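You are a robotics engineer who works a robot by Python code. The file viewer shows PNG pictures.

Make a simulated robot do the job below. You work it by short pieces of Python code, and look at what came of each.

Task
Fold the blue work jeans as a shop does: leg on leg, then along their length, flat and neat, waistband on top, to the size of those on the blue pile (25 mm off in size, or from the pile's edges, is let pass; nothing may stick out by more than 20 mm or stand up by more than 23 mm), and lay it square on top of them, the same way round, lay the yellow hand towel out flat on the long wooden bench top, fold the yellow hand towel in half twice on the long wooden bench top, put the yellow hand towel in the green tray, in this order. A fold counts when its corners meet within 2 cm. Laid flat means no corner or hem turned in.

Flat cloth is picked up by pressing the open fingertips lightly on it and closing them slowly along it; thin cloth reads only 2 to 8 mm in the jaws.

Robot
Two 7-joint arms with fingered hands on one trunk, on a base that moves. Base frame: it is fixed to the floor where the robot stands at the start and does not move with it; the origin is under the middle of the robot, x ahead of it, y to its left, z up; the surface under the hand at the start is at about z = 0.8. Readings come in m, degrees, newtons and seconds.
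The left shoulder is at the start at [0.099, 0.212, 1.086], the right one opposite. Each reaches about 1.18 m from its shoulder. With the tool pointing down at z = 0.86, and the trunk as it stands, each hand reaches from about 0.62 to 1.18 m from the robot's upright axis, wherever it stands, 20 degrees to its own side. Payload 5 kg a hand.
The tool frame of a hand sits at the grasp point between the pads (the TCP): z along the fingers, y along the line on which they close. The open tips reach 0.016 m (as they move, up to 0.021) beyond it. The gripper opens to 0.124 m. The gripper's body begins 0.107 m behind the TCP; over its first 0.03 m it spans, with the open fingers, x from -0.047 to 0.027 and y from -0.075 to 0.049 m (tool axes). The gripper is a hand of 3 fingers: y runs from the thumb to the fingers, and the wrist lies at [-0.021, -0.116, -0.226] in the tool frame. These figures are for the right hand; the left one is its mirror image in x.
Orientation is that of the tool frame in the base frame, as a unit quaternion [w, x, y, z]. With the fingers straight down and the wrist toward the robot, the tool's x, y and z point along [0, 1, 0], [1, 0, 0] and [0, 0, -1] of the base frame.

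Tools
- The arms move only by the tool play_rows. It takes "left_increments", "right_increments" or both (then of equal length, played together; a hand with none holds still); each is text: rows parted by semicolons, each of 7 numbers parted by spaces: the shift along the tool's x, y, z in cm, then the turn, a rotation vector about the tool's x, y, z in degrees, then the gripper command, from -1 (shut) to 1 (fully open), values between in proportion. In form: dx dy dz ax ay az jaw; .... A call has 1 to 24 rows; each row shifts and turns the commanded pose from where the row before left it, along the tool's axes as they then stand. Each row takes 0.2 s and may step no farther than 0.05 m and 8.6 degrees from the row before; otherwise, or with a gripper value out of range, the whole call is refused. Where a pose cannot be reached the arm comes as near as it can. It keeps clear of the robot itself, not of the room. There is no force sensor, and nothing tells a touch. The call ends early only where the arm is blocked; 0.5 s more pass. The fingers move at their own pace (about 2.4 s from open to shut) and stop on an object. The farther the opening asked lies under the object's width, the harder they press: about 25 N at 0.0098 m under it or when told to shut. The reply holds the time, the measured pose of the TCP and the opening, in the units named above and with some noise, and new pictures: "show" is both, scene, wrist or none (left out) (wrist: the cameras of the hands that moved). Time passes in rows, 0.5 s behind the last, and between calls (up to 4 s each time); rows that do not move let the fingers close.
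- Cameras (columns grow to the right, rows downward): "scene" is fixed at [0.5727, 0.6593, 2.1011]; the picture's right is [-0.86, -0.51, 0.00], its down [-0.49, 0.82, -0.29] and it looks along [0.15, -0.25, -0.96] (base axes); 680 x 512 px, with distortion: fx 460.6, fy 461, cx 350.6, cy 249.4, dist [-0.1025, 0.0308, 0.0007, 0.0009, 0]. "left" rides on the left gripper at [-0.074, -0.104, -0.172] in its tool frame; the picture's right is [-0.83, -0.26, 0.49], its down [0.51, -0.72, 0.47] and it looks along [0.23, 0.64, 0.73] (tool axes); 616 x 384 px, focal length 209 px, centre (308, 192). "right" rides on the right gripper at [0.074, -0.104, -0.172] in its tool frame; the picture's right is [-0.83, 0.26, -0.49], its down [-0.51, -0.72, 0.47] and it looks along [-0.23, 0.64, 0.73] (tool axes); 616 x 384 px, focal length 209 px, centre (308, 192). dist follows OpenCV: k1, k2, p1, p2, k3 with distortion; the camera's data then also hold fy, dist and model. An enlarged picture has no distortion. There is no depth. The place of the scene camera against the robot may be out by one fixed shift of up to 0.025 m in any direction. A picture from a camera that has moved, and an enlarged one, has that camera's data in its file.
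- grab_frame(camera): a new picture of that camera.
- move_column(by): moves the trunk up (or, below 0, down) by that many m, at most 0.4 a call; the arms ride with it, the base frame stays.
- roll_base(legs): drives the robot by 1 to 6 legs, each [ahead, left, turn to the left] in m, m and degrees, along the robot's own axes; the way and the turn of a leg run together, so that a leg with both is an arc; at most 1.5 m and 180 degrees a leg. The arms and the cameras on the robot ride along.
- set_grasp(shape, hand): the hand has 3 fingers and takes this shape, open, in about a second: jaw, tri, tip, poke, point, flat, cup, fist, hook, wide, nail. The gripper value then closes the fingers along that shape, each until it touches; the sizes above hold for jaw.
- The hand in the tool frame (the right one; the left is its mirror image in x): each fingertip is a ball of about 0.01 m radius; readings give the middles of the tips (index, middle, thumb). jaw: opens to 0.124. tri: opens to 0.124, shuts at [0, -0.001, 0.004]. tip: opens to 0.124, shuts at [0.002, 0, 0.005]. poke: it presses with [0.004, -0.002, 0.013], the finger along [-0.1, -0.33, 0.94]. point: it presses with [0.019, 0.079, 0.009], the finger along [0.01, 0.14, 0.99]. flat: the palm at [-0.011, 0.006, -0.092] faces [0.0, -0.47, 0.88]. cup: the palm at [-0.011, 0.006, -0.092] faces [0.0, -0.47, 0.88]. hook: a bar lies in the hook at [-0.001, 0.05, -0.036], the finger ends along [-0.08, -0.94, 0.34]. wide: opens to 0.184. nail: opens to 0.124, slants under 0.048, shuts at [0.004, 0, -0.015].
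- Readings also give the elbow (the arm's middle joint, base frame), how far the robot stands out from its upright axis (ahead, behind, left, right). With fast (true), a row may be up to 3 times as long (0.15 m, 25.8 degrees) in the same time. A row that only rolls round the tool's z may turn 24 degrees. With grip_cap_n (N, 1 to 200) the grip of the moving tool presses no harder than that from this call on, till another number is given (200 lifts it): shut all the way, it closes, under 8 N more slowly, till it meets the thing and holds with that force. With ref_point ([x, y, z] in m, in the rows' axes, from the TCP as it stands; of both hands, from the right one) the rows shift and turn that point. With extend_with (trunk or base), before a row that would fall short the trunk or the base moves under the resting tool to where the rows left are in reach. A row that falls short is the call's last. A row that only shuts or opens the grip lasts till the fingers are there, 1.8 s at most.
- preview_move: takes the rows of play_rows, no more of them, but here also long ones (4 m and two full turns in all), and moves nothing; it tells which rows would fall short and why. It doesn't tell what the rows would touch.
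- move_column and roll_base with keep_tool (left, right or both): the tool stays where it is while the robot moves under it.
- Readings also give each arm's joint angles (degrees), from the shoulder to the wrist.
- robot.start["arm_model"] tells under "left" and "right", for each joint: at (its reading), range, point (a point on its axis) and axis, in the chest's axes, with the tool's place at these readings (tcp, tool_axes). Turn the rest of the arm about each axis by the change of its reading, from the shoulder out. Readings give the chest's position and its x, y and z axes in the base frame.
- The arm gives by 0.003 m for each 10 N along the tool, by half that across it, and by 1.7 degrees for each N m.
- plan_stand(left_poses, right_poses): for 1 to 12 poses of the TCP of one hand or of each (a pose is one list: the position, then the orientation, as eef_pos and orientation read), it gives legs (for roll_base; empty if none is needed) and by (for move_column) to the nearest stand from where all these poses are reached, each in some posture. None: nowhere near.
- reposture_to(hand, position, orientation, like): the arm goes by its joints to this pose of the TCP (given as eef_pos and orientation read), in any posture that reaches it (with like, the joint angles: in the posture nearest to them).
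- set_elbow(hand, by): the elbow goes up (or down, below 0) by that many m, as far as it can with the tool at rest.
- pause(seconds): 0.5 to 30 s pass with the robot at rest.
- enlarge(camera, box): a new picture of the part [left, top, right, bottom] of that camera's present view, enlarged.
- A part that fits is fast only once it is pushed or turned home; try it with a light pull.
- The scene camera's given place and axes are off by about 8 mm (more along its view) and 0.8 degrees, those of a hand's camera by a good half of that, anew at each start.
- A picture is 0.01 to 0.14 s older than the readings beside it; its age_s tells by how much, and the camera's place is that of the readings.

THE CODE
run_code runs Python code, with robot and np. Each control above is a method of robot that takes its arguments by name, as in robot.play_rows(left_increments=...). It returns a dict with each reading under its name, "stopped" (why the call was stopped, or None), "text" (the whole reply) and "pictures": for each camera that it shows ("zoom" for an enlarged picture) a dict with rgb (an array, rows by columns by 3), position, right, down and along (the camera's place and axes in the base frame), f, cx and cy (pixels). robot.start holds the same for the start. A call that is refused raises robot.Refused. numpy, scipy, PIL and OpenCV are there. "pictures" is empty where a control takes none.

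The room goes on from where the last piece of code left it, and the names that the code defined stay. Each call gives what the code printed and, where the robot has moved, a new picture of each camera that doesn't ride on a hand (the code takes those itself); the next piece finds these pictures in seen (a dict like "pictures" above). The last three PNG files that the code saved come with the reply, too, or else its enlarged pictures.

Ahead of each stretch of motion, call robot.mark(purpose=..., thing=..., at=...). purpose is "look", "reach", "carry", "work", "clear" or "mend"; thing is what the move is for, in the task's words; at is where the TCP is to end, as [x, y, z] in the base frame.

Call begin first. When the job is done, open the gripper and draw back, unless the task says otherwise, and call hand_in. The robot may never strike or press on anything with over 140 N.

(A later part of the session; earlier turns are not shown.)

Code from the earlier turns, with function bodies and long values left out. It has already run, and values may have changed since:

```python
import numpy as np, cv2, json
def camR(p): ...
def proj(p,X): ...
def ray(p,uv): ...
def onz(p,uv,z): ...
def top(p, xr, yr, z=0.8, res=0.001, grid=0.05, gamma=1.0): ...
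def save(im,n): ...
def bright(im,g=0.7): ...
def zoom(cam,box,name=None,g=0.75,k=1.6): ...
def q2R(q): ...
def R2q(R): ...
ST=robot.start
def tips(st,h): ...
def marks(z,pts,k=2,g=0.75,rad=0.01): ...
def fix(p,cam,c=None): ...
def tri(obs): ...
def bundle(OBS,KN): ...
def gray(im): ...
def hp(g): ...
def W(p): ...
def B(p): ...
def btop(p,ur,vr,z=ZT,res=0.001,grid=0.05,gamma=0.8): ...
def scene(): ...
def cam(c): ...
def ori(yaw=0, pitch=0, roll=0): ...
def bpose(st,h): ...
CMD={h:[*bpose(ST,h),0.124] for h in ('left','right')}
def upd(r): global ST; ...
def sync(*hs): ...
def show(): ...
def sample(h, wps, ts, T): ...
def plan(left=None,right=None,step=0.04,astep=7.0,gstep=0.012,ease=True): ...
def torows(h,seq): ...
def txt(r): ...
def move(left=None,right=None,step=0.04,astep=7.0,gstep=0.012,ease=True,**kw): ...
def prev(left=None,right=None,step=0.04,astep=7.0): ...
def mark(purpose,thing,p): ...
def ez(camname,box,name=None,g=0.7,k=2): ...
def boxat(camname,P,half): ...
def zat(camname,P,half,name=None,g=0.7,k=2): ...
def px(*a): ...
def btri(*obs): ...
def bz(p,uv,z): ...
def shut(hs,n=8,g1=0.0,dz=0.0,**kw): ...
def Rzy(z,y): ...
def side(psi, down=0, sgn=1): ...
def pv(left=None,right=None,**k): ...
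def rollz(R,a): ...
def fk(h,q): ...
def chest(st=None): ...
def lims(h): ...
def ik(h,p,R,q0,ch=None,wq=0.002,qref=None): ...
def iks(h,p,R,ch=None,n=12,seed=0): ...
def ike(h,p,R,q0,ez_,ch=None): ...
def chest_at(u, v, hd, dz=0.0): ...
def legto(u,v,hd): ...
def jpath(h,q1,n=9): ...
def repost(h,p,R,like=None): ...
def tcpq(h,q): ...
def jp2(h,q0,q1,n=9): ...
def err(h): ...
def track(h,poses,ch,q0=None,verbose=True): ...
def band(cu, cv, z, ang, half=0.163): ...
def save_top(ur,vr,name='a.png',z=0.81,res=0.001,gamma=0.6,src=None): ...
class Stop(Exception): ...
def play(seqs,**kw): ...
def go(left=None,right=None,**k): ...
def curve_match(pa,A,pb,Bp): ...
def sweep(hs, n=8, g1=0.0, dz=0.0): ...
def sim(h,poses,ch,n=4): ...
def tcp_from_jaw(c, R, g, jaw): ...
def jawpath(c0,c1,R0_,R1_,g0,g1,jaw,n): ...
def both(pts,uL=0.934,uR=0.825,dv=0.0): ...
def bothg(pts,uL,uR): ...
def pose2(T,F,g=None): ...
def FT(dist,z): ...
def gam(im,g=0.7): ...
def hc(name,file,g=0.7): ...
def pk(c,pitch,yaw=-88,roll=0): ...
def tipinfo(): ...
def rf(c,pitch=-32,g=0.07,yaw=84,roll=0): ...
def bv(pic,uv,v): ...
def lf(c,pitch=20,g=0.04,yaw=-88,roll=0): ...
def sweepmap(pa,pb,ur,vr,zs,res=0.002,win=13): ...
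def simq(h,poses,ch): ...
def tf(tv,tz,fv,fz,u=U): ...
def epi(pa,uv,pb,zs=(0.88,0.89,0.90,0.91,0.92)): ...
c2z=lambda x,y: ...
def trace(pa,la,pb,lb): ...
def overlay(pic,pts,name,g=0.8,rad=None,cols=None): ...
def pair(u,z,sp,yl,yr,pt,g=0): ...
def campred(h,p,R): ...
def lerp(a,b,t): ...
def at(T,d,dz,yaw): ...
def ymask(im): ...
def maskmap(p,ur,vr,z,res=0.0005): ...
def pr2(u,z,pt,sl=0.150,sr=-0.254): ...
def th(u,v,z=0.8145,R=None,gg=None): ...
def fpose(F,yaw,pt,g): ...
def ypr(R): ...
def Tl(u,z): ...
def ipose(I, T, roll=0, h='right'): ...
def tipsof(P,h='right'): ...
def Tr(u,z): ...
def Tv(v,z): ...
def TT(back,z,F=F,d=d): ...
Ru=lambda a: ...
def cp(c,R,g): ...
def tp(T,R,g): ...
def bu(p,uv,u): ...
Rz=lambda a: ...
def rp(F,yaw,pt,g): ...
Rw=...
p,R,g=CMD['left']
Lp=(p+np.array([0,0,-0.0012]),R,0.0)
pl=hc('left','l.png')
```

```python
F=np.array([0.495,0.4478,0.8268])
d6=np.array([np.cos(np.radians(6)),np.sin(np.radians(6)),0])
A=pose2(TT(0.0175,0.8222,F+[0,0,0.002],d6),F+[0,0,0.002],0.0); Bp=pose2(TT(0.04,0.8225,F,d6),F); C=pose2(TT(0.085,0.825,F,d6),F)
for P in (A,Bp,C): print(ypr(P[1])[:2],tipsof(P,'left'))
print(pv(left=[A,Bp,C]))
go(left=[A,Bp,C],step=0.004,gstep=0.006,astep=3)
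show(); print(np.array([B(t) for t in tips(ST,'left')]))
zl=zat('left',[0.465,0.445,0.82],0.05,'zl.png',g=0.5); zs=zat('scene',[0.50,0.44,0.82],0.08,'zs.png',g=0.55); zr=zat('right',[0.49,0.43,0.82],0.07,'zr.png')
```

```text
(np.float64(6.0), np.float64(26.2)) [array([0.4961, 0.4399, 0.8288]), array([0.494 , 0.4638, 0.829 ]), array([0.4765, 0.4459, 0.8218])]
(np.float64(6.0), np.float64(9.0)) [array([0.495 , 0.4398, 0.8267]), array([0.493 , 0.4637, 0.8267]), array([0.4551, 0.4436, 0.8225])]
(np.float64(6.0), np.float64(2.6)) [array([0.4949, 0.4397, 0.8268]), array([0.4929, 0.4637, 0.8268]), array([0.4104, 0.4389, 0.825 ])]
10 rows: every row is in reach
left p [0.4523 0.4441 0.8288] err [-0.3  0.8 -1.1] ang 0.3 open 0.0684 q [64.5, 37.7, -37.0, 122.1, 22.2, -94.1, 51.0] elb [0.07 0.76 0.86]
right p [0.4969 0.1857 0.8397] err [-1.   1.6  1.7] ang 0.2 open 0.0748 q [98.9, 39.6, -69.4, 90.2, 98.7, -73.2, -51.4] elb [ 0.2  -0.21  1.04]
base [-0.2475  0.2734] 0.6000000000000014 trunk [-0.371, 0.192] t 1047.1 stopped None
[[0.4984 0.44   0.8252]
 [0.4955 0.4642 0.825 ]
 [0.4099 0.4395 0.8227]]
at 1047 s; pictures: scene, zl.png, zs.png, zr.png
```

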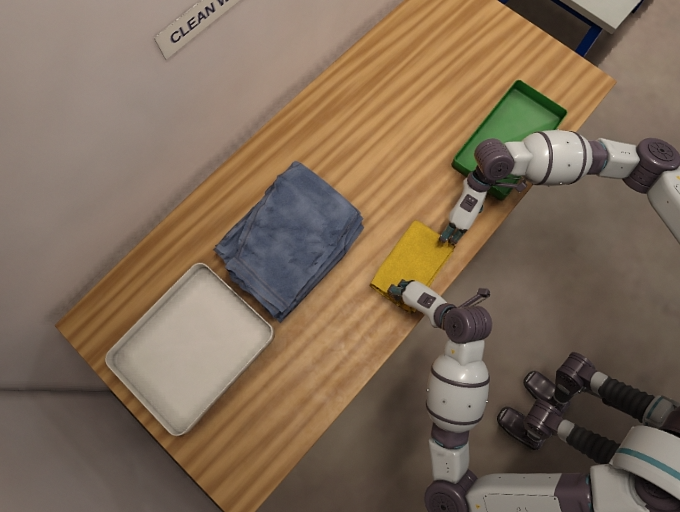

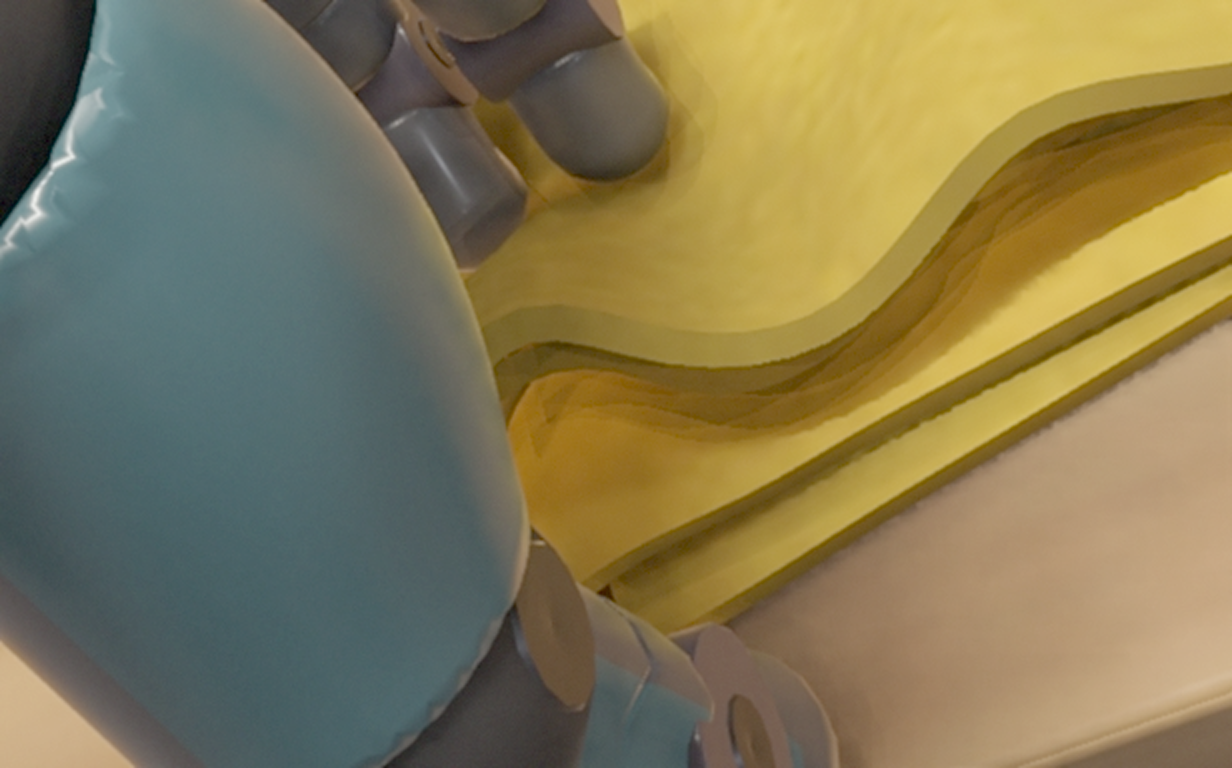

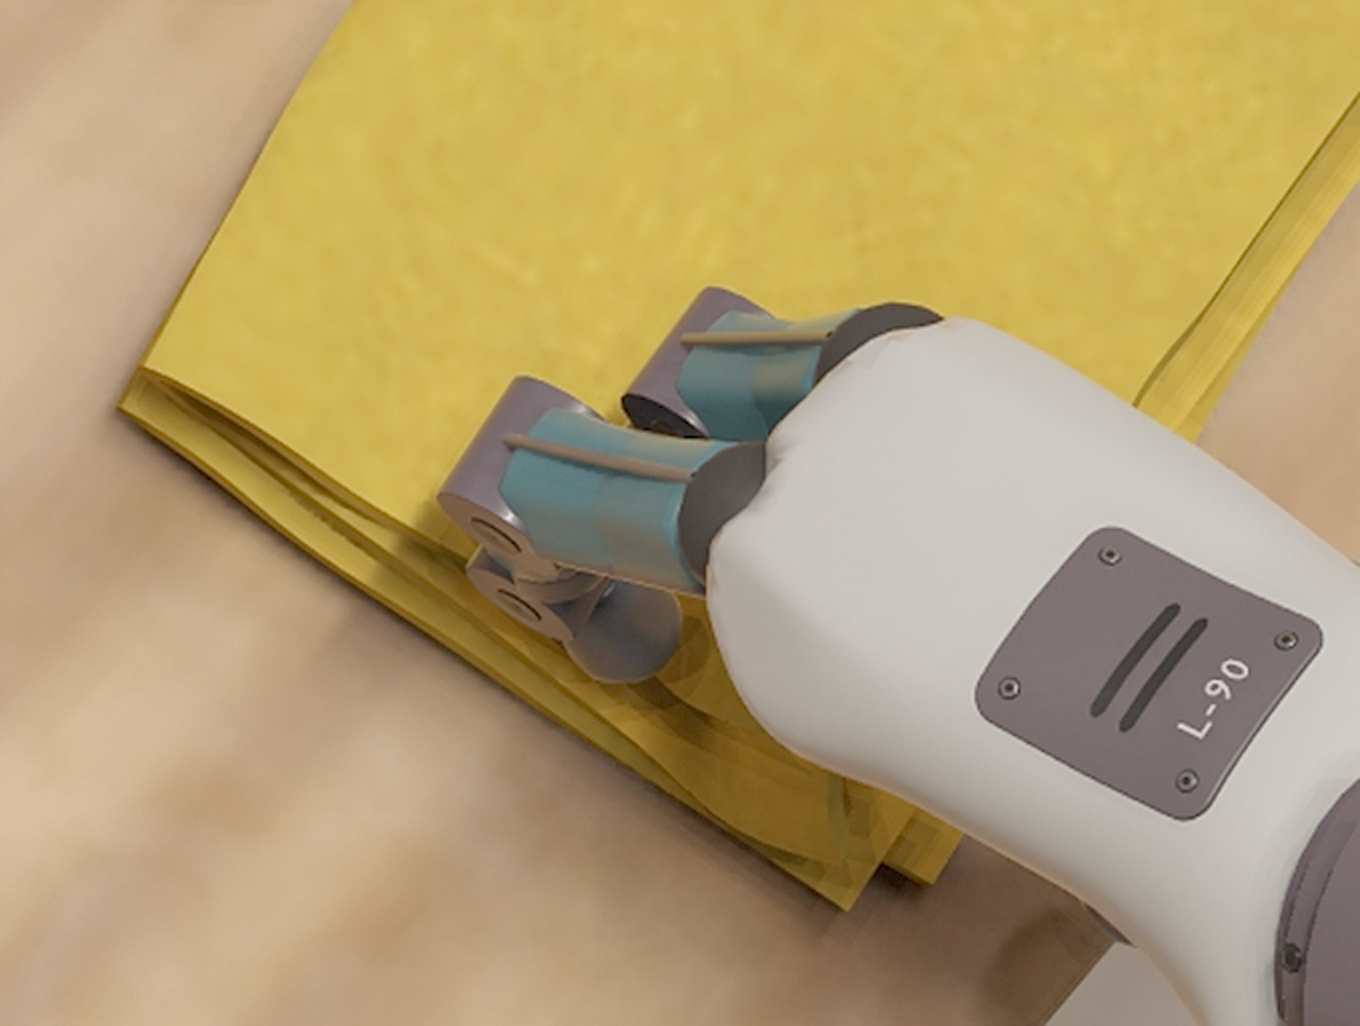

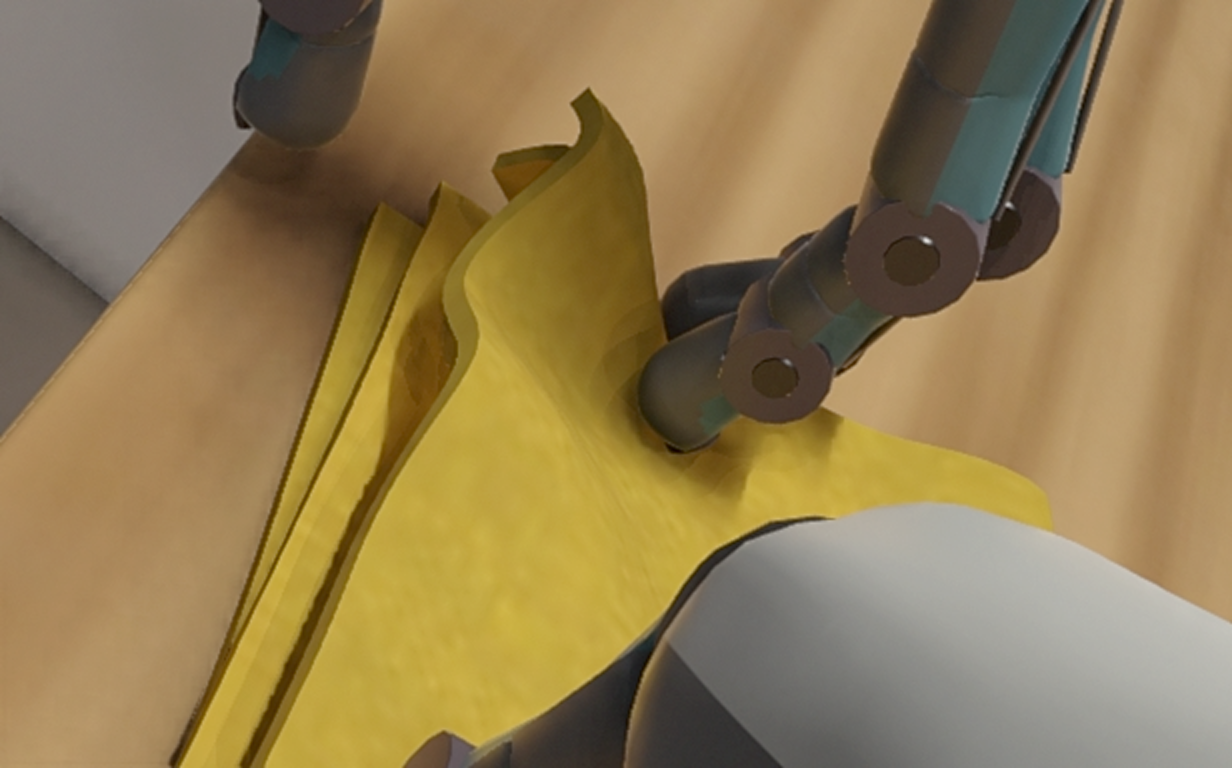

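```python
p,R,g=CMD['left']
Lp=fpose(np.array([0.488,0.446,0.866]),6,12,0.07)
go(left=[Lp],right=[rp([0.493,0.232,0.8245],96,-3,0.075)],step=0.01,astep=3)
show(); print(np.array([B(t) for t in tips(ST,'right')]))
zl=zat('left',[0.465,0.44,0.82],0.055,'zl.png',g=0.5); zs=zat('scene',[0.50,0.44,0.82],0.08,'zs.png',g=0.55); zr=zat('right',[0.49,0.43,0.82],0.07,'zr.png')
```

```text
left p [0.4434 0.4428 0.8615] err [ 0.2  1.5 -0. ] ang 0.2 open 0.0688 q [63.0, 39.8, -37.7, 128.3, 14.9, -91.9, 53.7] elb [0.05 0.78 0.86]
right p [0.498  0.1869 0.8337] err [0.1 1.8 1.7] ang 0.3 open 0.0748 q [98.4, 39.4, -69.4, 89.8, 98.4, -72.9, -51.8] elb [ 0.2  -0.22  1.04]
base [-0.2475  0.2734] 0.6000000000000014 trunk [-0.371, 0.192] t 1048.4 stopped None
[[0.4858 0.2321 0.8265]
 [0.5085 0.2349 0.8265]
 [0.5032 0.1385 0.8326]]
at 1048 s; pictures: scene, zl.png, zs.png, zr.png
```

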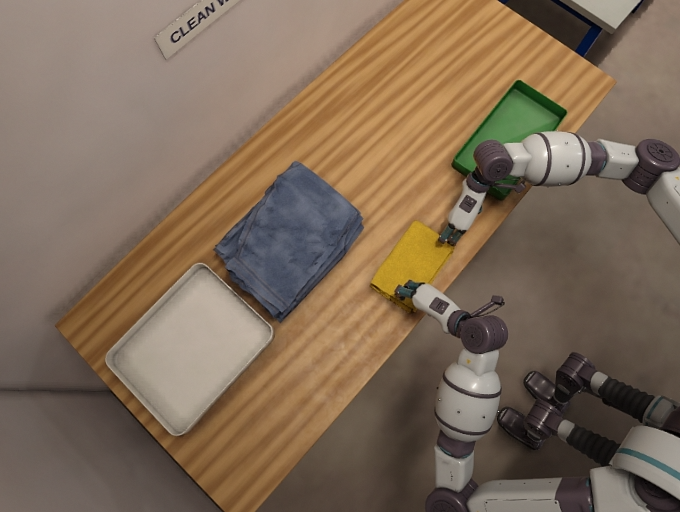

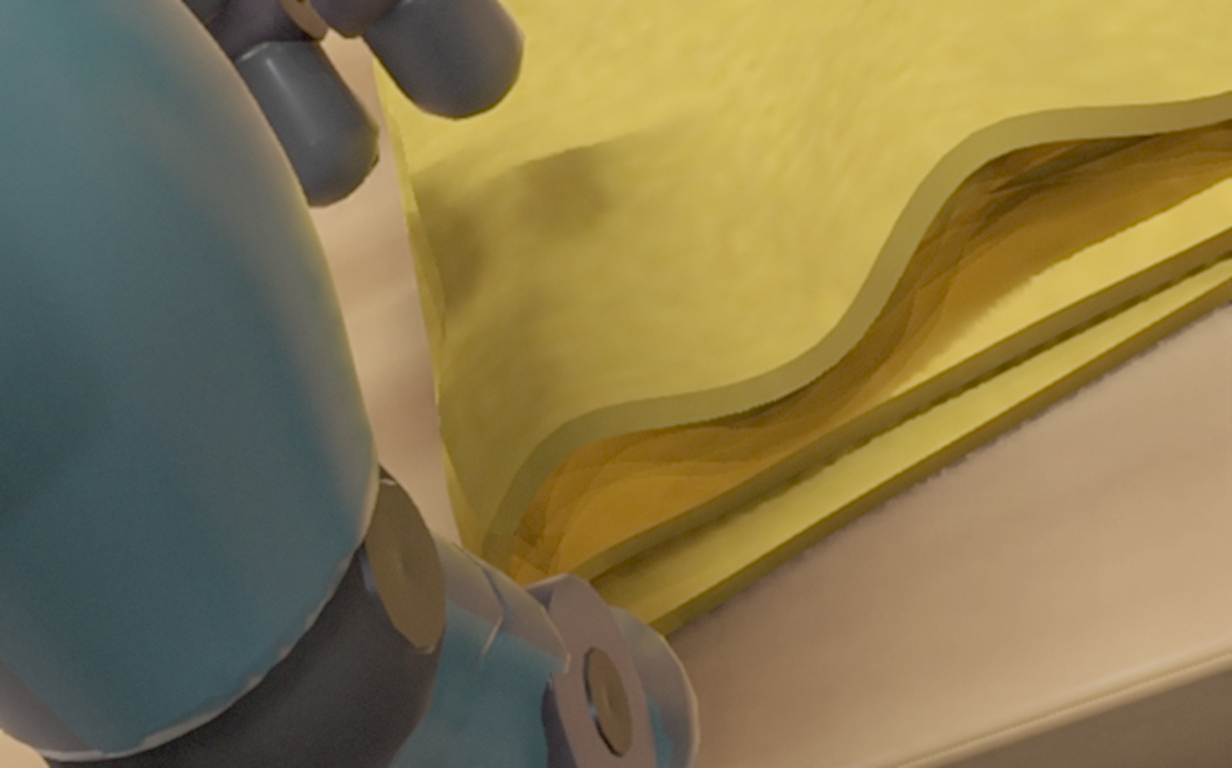

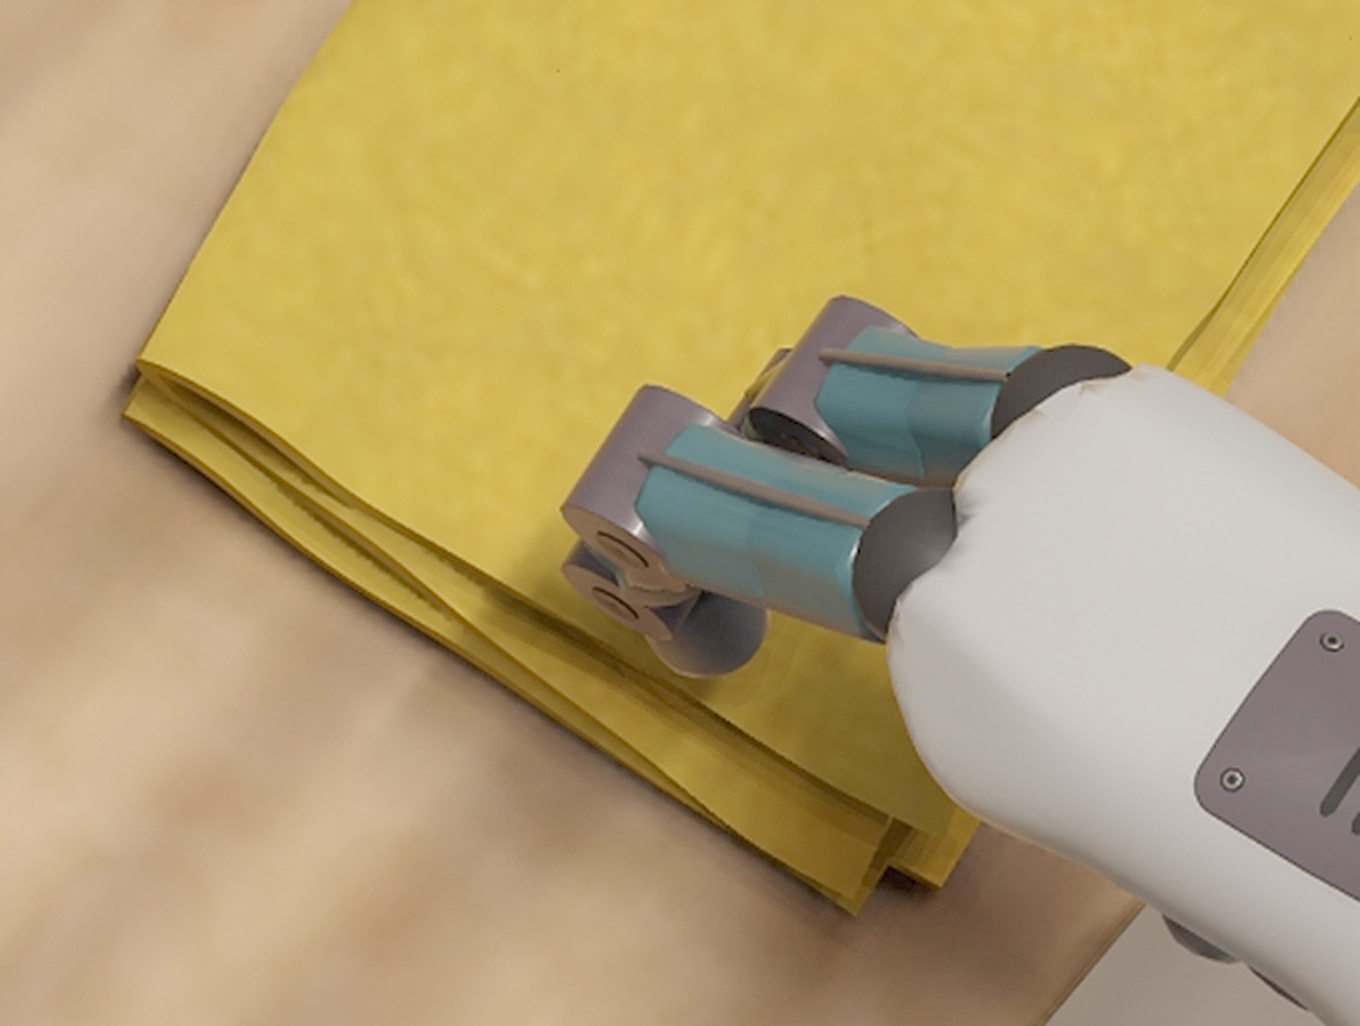

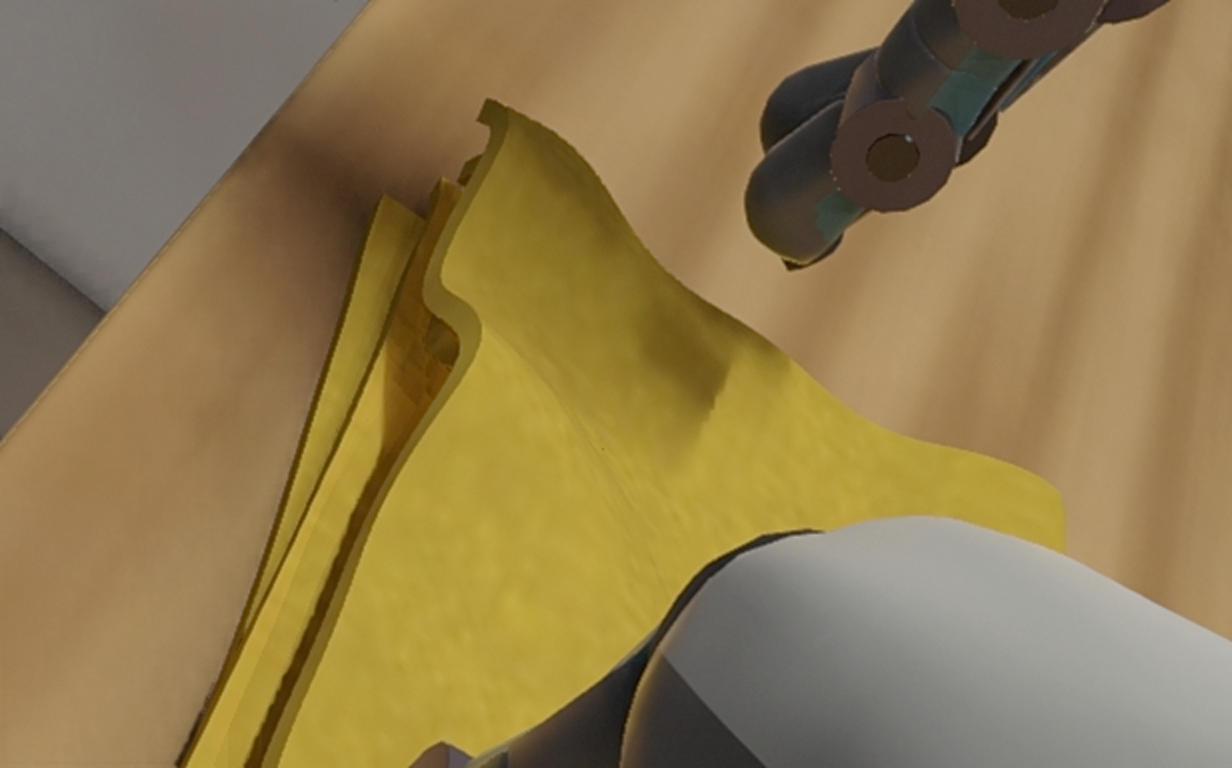

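```python
print('L4',btri((zs,(935,838)),(zr,(480,115))))
print('L3',btri((zs,(853,895)),(zr,(462,178))))
print('L2',btri((zs,(855,912)),(zr,(442,180))),'L1',btri((zs,(940,885)),(zr,(384,197))))
trace(zl,[(600,410),(740,385),(830,345),(900,230),(990,128),(1200,100)],zr,[(500,110),(470,185),(440,270),(478,320),(465,370),(400,470),(340,600),(280,760)])
zl2=zat('left',[0.47,0.33,0.82],0.10,'zl2.png',g=0.5)
```

```text
L4 (array([0.4395, 0.4541, 0.8296]), [array([-2., -1.]), array([-1., -1.])])
L3 (array([0.4438, 0.4656, 0.8121]), [array([-4., -3.]), array([-3., -2.])])
L2 (array([0.4415, 0.4667, 0.8086]), [array([-2., -1.]), array([-1., -1.])]) L1 (array([0.4343, 0.4539, 0.8054]), [array([-2., -2.]), array([-2., -1.])])
(600, 410) [0.4419 0.4316 0.8446] 12.2 [500. 110.]
(740, 385) [0.4455 0.4171 0.8348] 0.0 [464. 203.]
(830, 345) [0.4481 0.4054 0.8316] 0.0 [444. 258.]
(900, 230) [0.4578 0.3919 0.8347] 0.0 [478. 320.]
(990, 128) [0.4424 0.3735 0.862 ] 0.0 [472. 180.]
(1200, 100) [0.4598 0.353  0.8315] 0.0 [405. 463.]
at 1048 s; pictures: zl2.png
```

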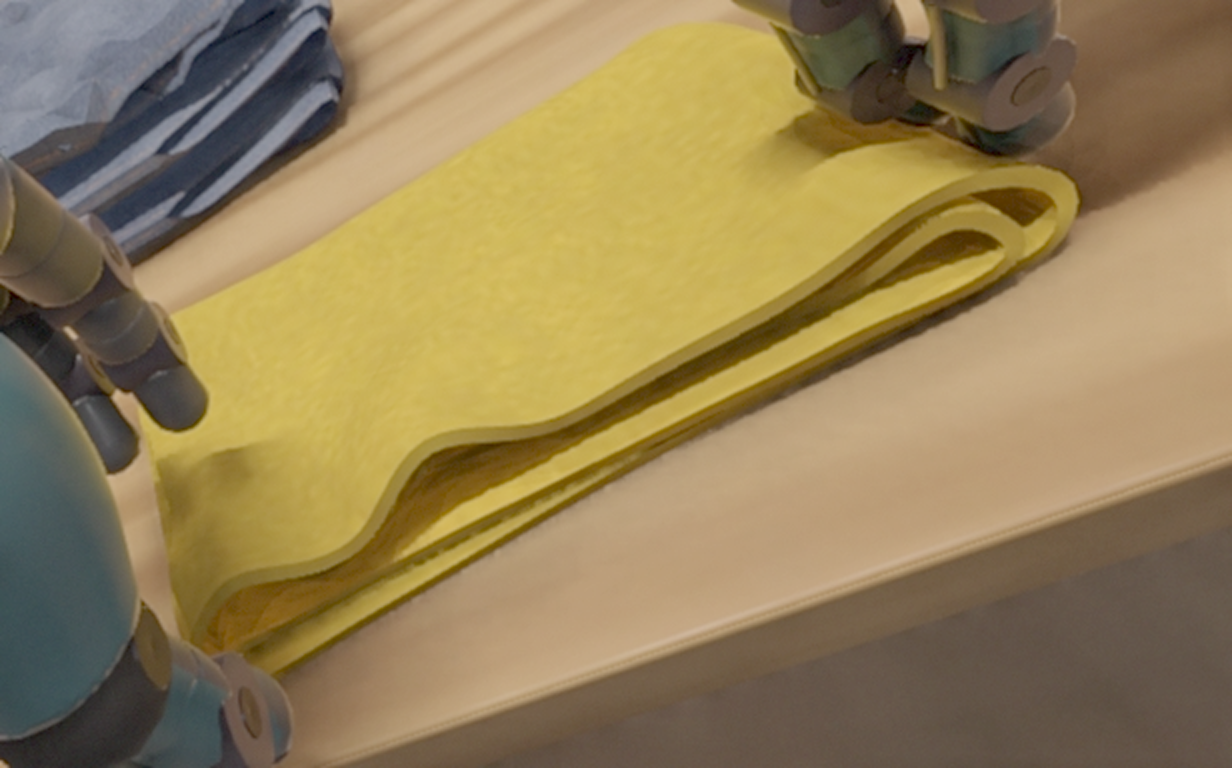

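```python
T=np.array([0.453,0.446,0.8272]); F0=np.array([0.467,0.412,0.8305]); F1=np.array([0.478,0.308,0.8300])
P0=pose2(T,F0); P1=pose2(T,(F0+F1)/2); P2=pose2(T,F1)
up=lambda P,dz,du=0.0:(P[0]+np.array([du,0,dz]),P[1],P[2])
for P in (P0,P1,P2): print(ypr(P[1])[:2],round(P[2],3),tipsof(P,'left'))
Lw=[(np.array([0.452,0.438,0.872]),ori(-30,10),0.04),up(P0,0.032,0.004)]
Rw=[rp([0.497,0.228,0.865],96,0,0.075),rp([0.55,0.19,0.895],94,8,0.06)]
print(pv(left=Lw,right=Rw)); print(simq('left',[(p,R) for p,R,g in Lw+[P0,P2]],chest())[0])
mark('work','yellow hand towel, smoothing the corner',P0[0])
go(left=Lw,right=Rw,step=0.02,astep=6,gstep=0.008)
go(left=[P0],step=0.006)
show(); print(np.array([B(t) for t in tips(ST,'left')]))
zs=zat('scene',[0.50,0.40,0.82],0.10,'zs.png',g=0.55); zr=zat('right',[0.48,0.40,0.82],0.08,'zr.png'); zl=zat('left',[0.46,0.41,0.82],0.07,'zl.png',g=0.5)
```

```text
(np.float64(-67.6), np.float64(8.2)) 0.016 [array([0.4593, 0.4097, 0.8304]), array([0.4817, 0.4184, 0.8304]), array([0.4529, 0.4461, 0.8272])]
(np.float64(-77.2), np.float64(3.3)) 0.067 [array([0.4645, 0.3591, 0.8302]), array([0.488 , 0.364 , 0.8302]), array([0.453 , 0.4461, 0.8272])]
(np.float64(-79.7), np.float64(2.0)) 0.119 [array([0.47  , 0.3075, 0.83  ]), array([0.4937, 0.3113, 0.83  ]), array([0.453 , 0.446 , 0.8272])]
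12 rows: every row is in reach
   l [0.45 0.44 0.87] [ 136.   59. -121.  122.   45.  -35.   59.] e 0.000 m 22 elb [0.1  0.88 1.23] wr [0.33 0.53 1.07]
   l [0.46 0.43 0.86] [ 134.   55. -120.  106.  121.  -29.  -40.] e 0.000 m 26 elb [0.13 0.86 1.23] wr [0.43 0.57 1.07]
   l [0.46 0.43 0.83] [ 134.   53. -125.  106.  124.  -25.  -44.] e 0.000 m 22 elb [0.14 0.85 1.23] wr [0.42 0.57 1.04]
   l [0.47 0.38 0.83] [ 132.   45. -120.  100.  124.  -35.  -48.] e 0.000 m 26 elb [0.19 0.8  1.23] wr [0.46 0.5  1.05]

left p [0.4599 0.4306 0.8333] err [0.1 1.1 0.5] ang 0.5 open 0.0172 q [71.6, 47.3, -39.8, 105.8, 82.7, -65.5, -29.8] elb [0.07 0.82 0.94]
right p [0.5526 0.1503 0.8942] err [-0.2  0.5 -0.2] ang 0.3 open 0.0597 q [98.8, 39.4, -62.1, 79.6, 109.0, -76.0, -60.8] elb [ 0.2  -0.22  1.05]
base [-0.2475  0.2734] 0.6000000000000014 trunk [-0.371, 0.192] t 1053.5 stopped None
[[0.46   0.4106 0.8308]
 [0.4823 0.4198 0.831 ]
 [0.4525 0.448  0.827 ]]
at 1054 s; pictures: scene, zs.png, zr.png, zl.png
```

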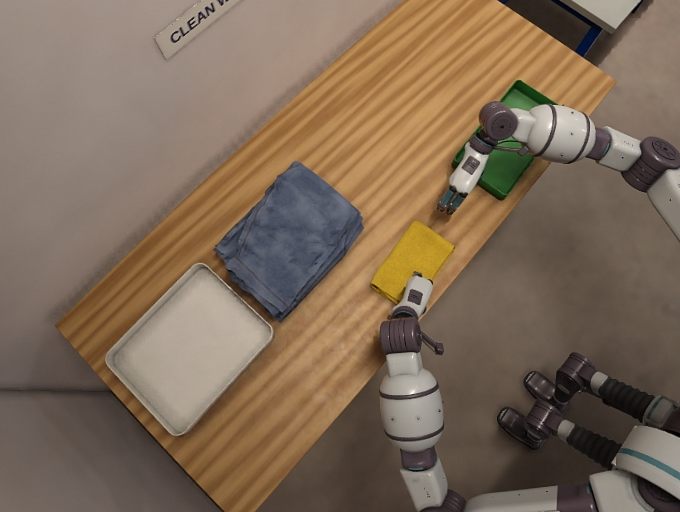

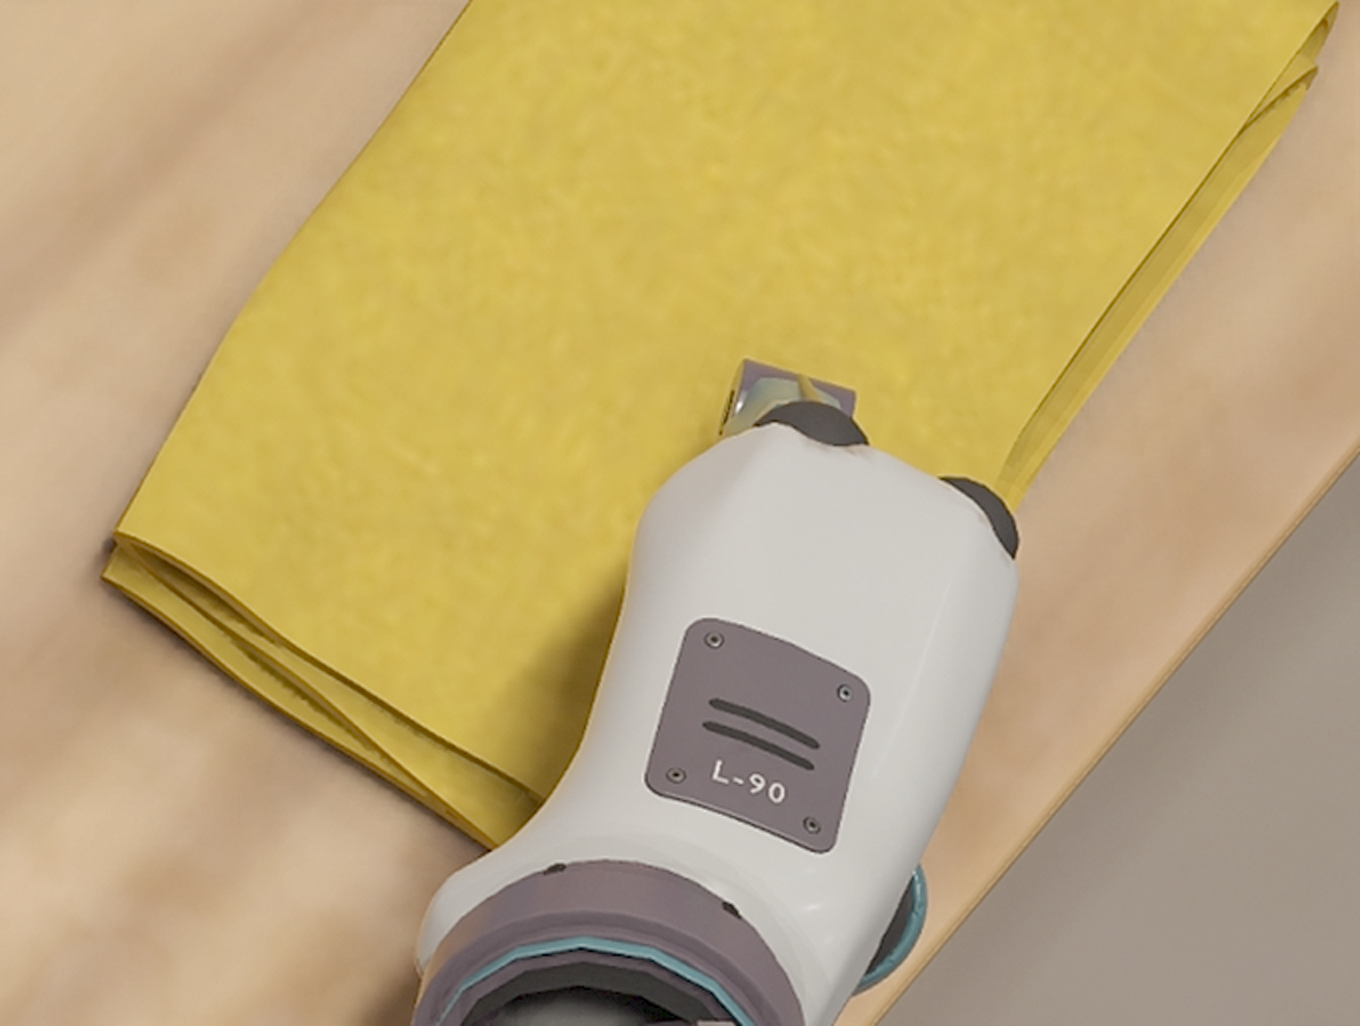

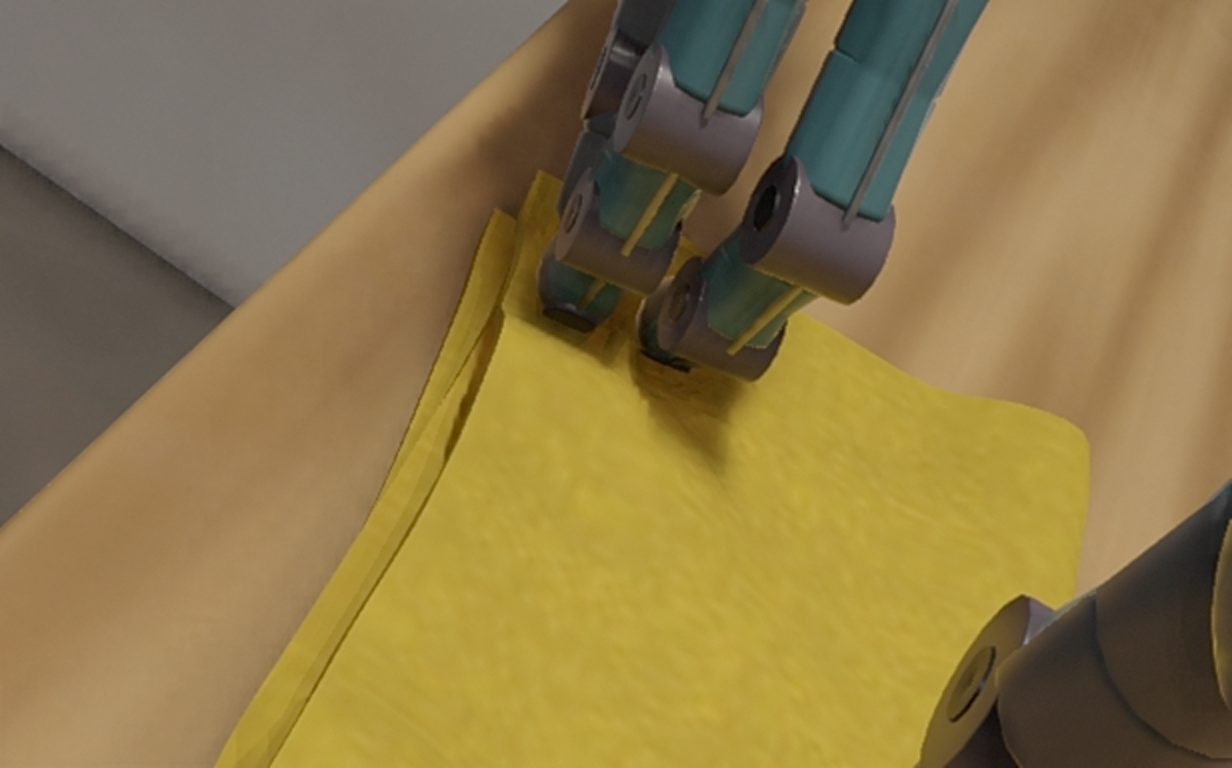

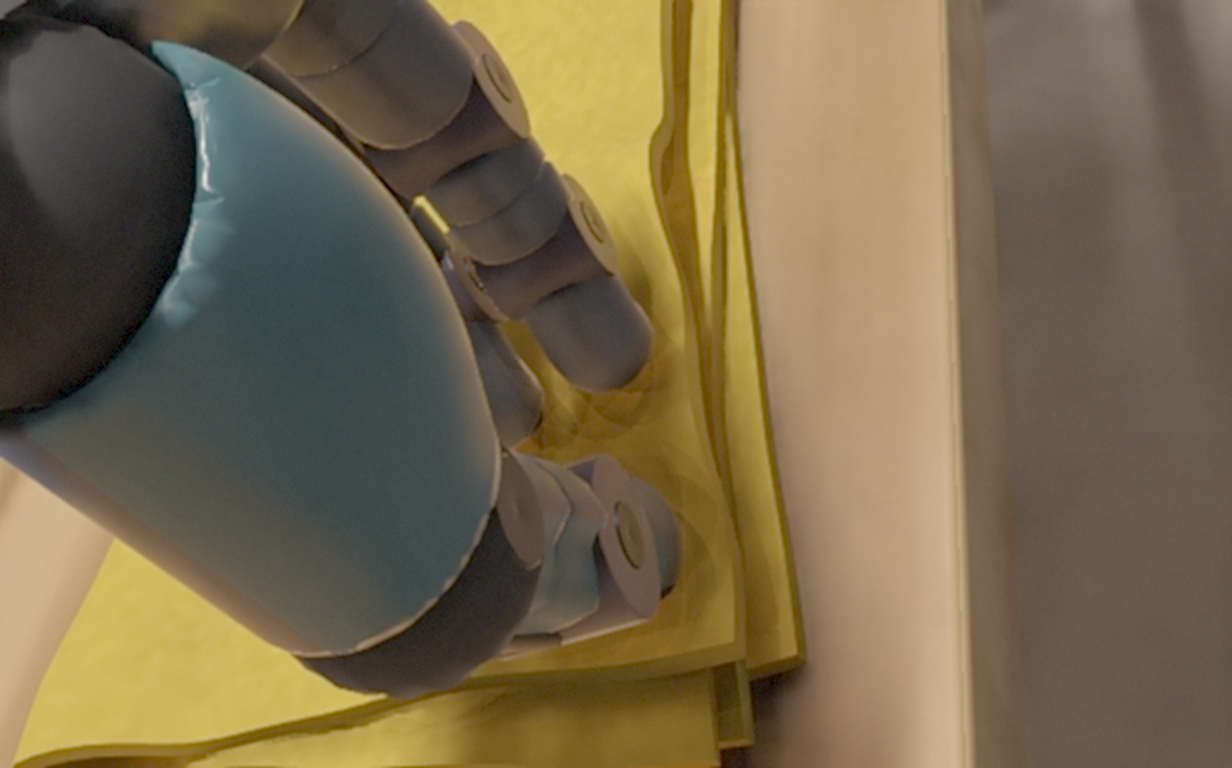

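```python
print(P0,P1,P2)
show()
```

```text
(array([0.4598, 0.4295, 0.8328]), array([[ 0.9247,  0.3769,  0.0543],
       [ 0.3807, -0.9152, -0.1319],
       [ 0.    ,  0.1427, -0.9898]]), np.float64(0.016149562581543302)) (array([0.4627, 0.4032, 0.8327]), array([[ 0.9752,  0.2208,  0.0126],
       [ 0.2211, -0.9736, -0.0558],
       [ 0.    ,  0.0572, -0.9984]]), np.float64(0.06732752968355904)) (array([0.4655, 0.3771, 0.8326]), array([[ 0.984 ,  0.1782,  0.0061],
       [ 0.1783, -0.9834, -0.0337],
       [ 0.    ,  0.0342, -0.9994]]), np.float64(0.11932832928528724))
left p [0.4599 0.4306 0.8333] err [0.1 1.1 0.5] ang 0.5 open 0.0172 q [71.6, 47.3, -39.8, 105.8, 82.7, -65.5, -29.8] elb [0.07 0.82 0.94]
right p [0.5526 0.1503 0.8942] err [-0.2  0.5 -0.2] ang 0.3 open 0.0597 q [98.8, 39.4, -62.1, 79.6, 109.0, -76.0, -60.8] elb [ 0.2  -0.22  1.05]
base [-0.2475  0.2734] 0.6000000000000014 trunk [-0.371, 0.192] t 1053.5 stopped None
at 1054 s; pictures: none, as the robot has not moved
```

```python
a=zat('scene',(0.53,0.33,0.82),0.22,'a.png')
b=zat('right',(0.50,0.36,0.82),0.16,'b.png')
c=hc('left','c.png')
```

```text
at 1054 s; pictures: a.png, b.png, c.png
```

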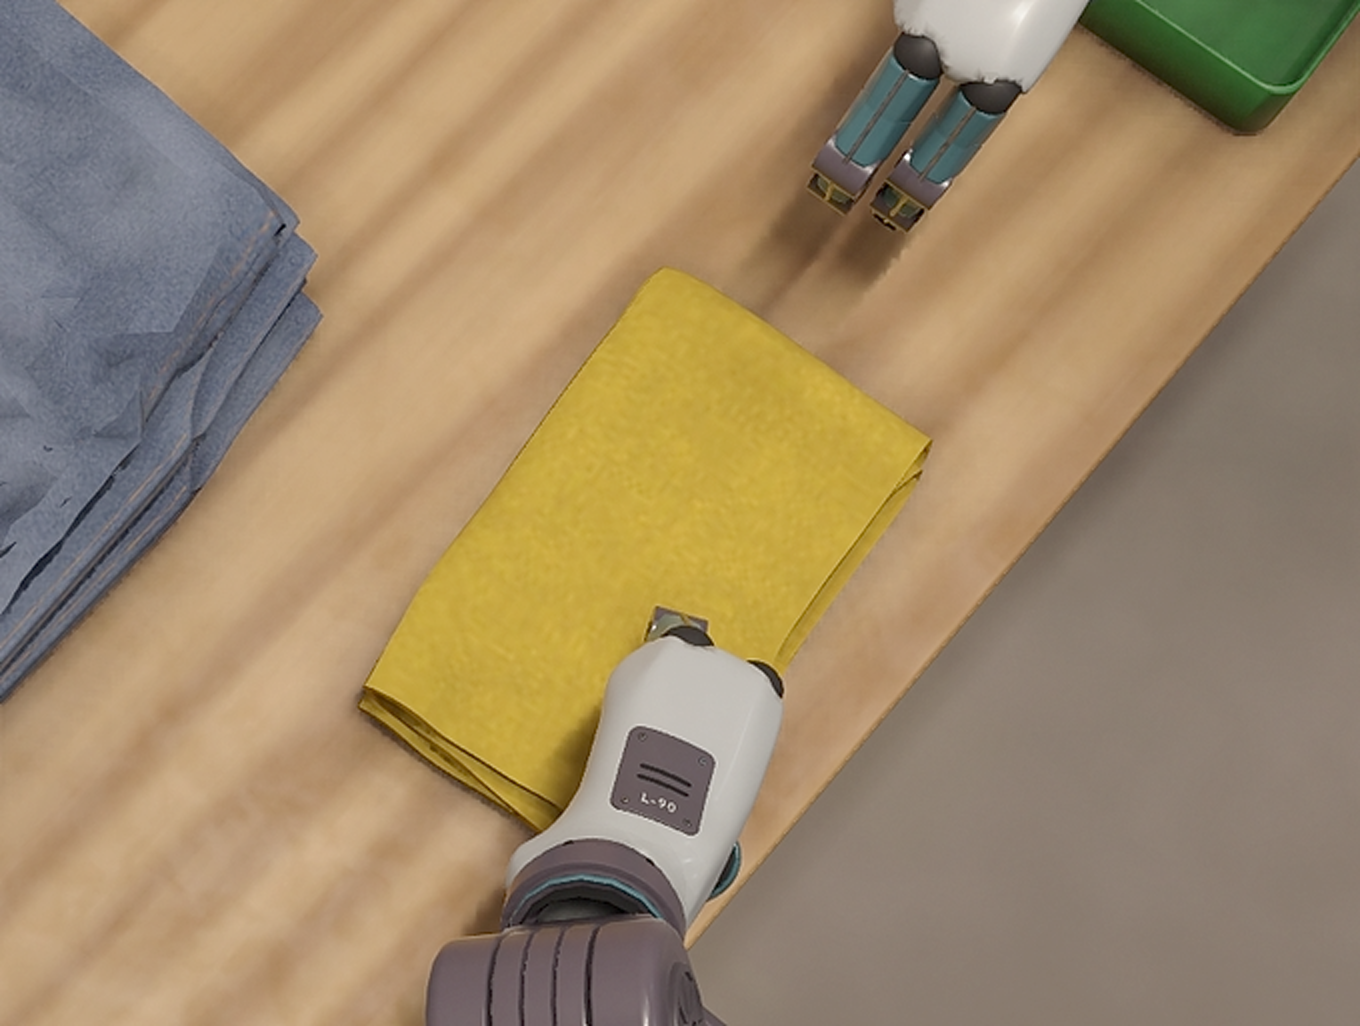

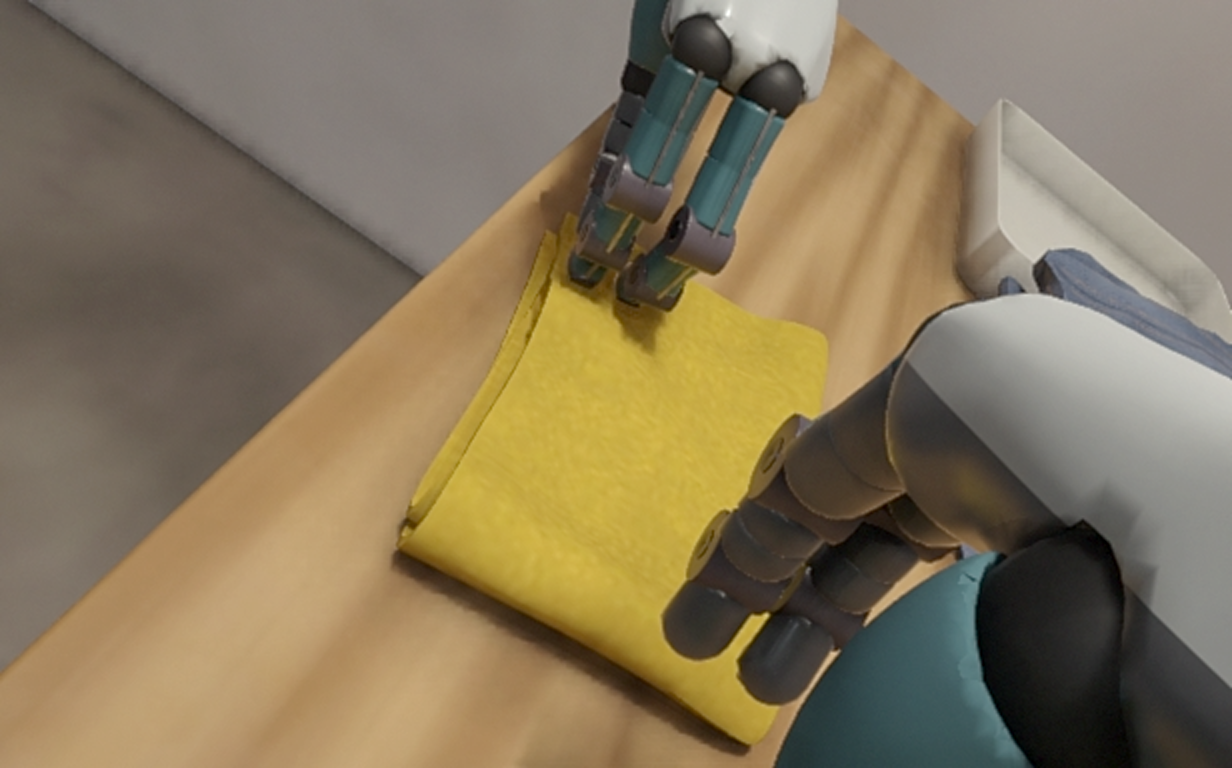

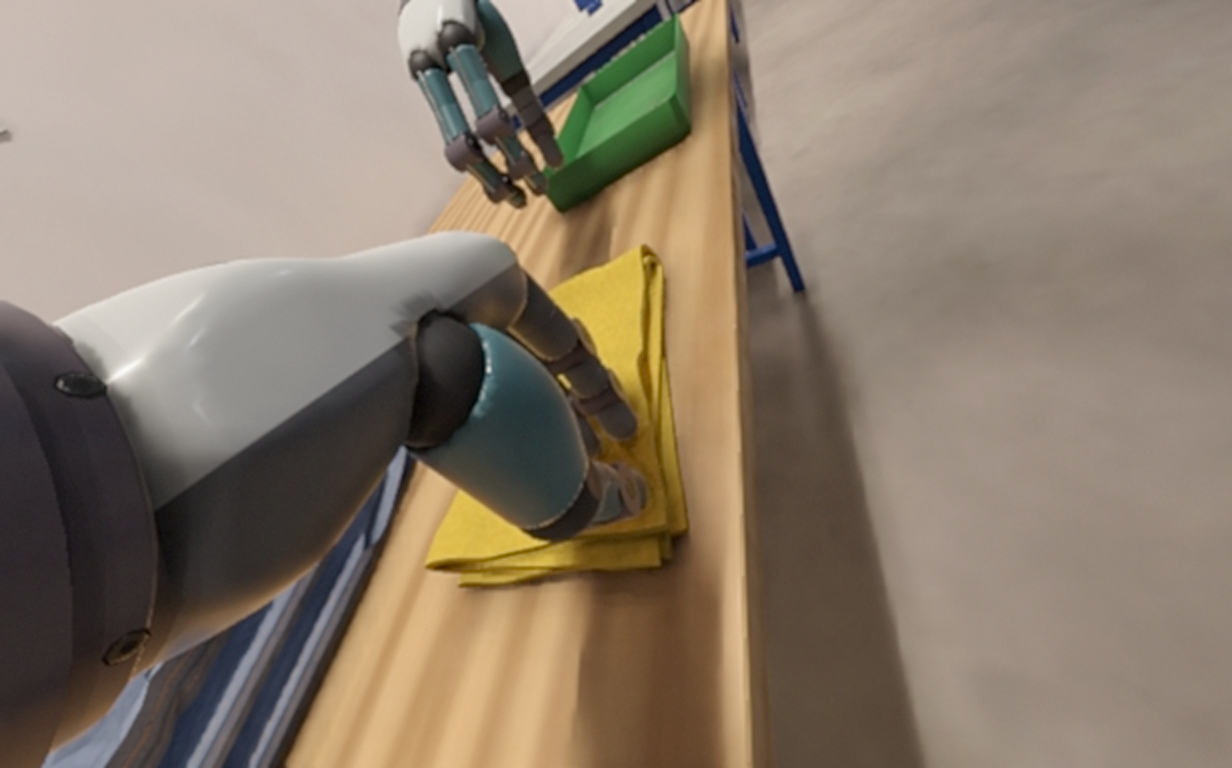

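```python
a=ez('left',[280,210,360,300],'a.png')
b=ez('left',[290,110,360,230],'b.png')
c=zat('right',(0.445,0.43,0.82),0.06,'c.png')
```

```text
at 1054 s; pictures: a.png, b.png, c.png
```

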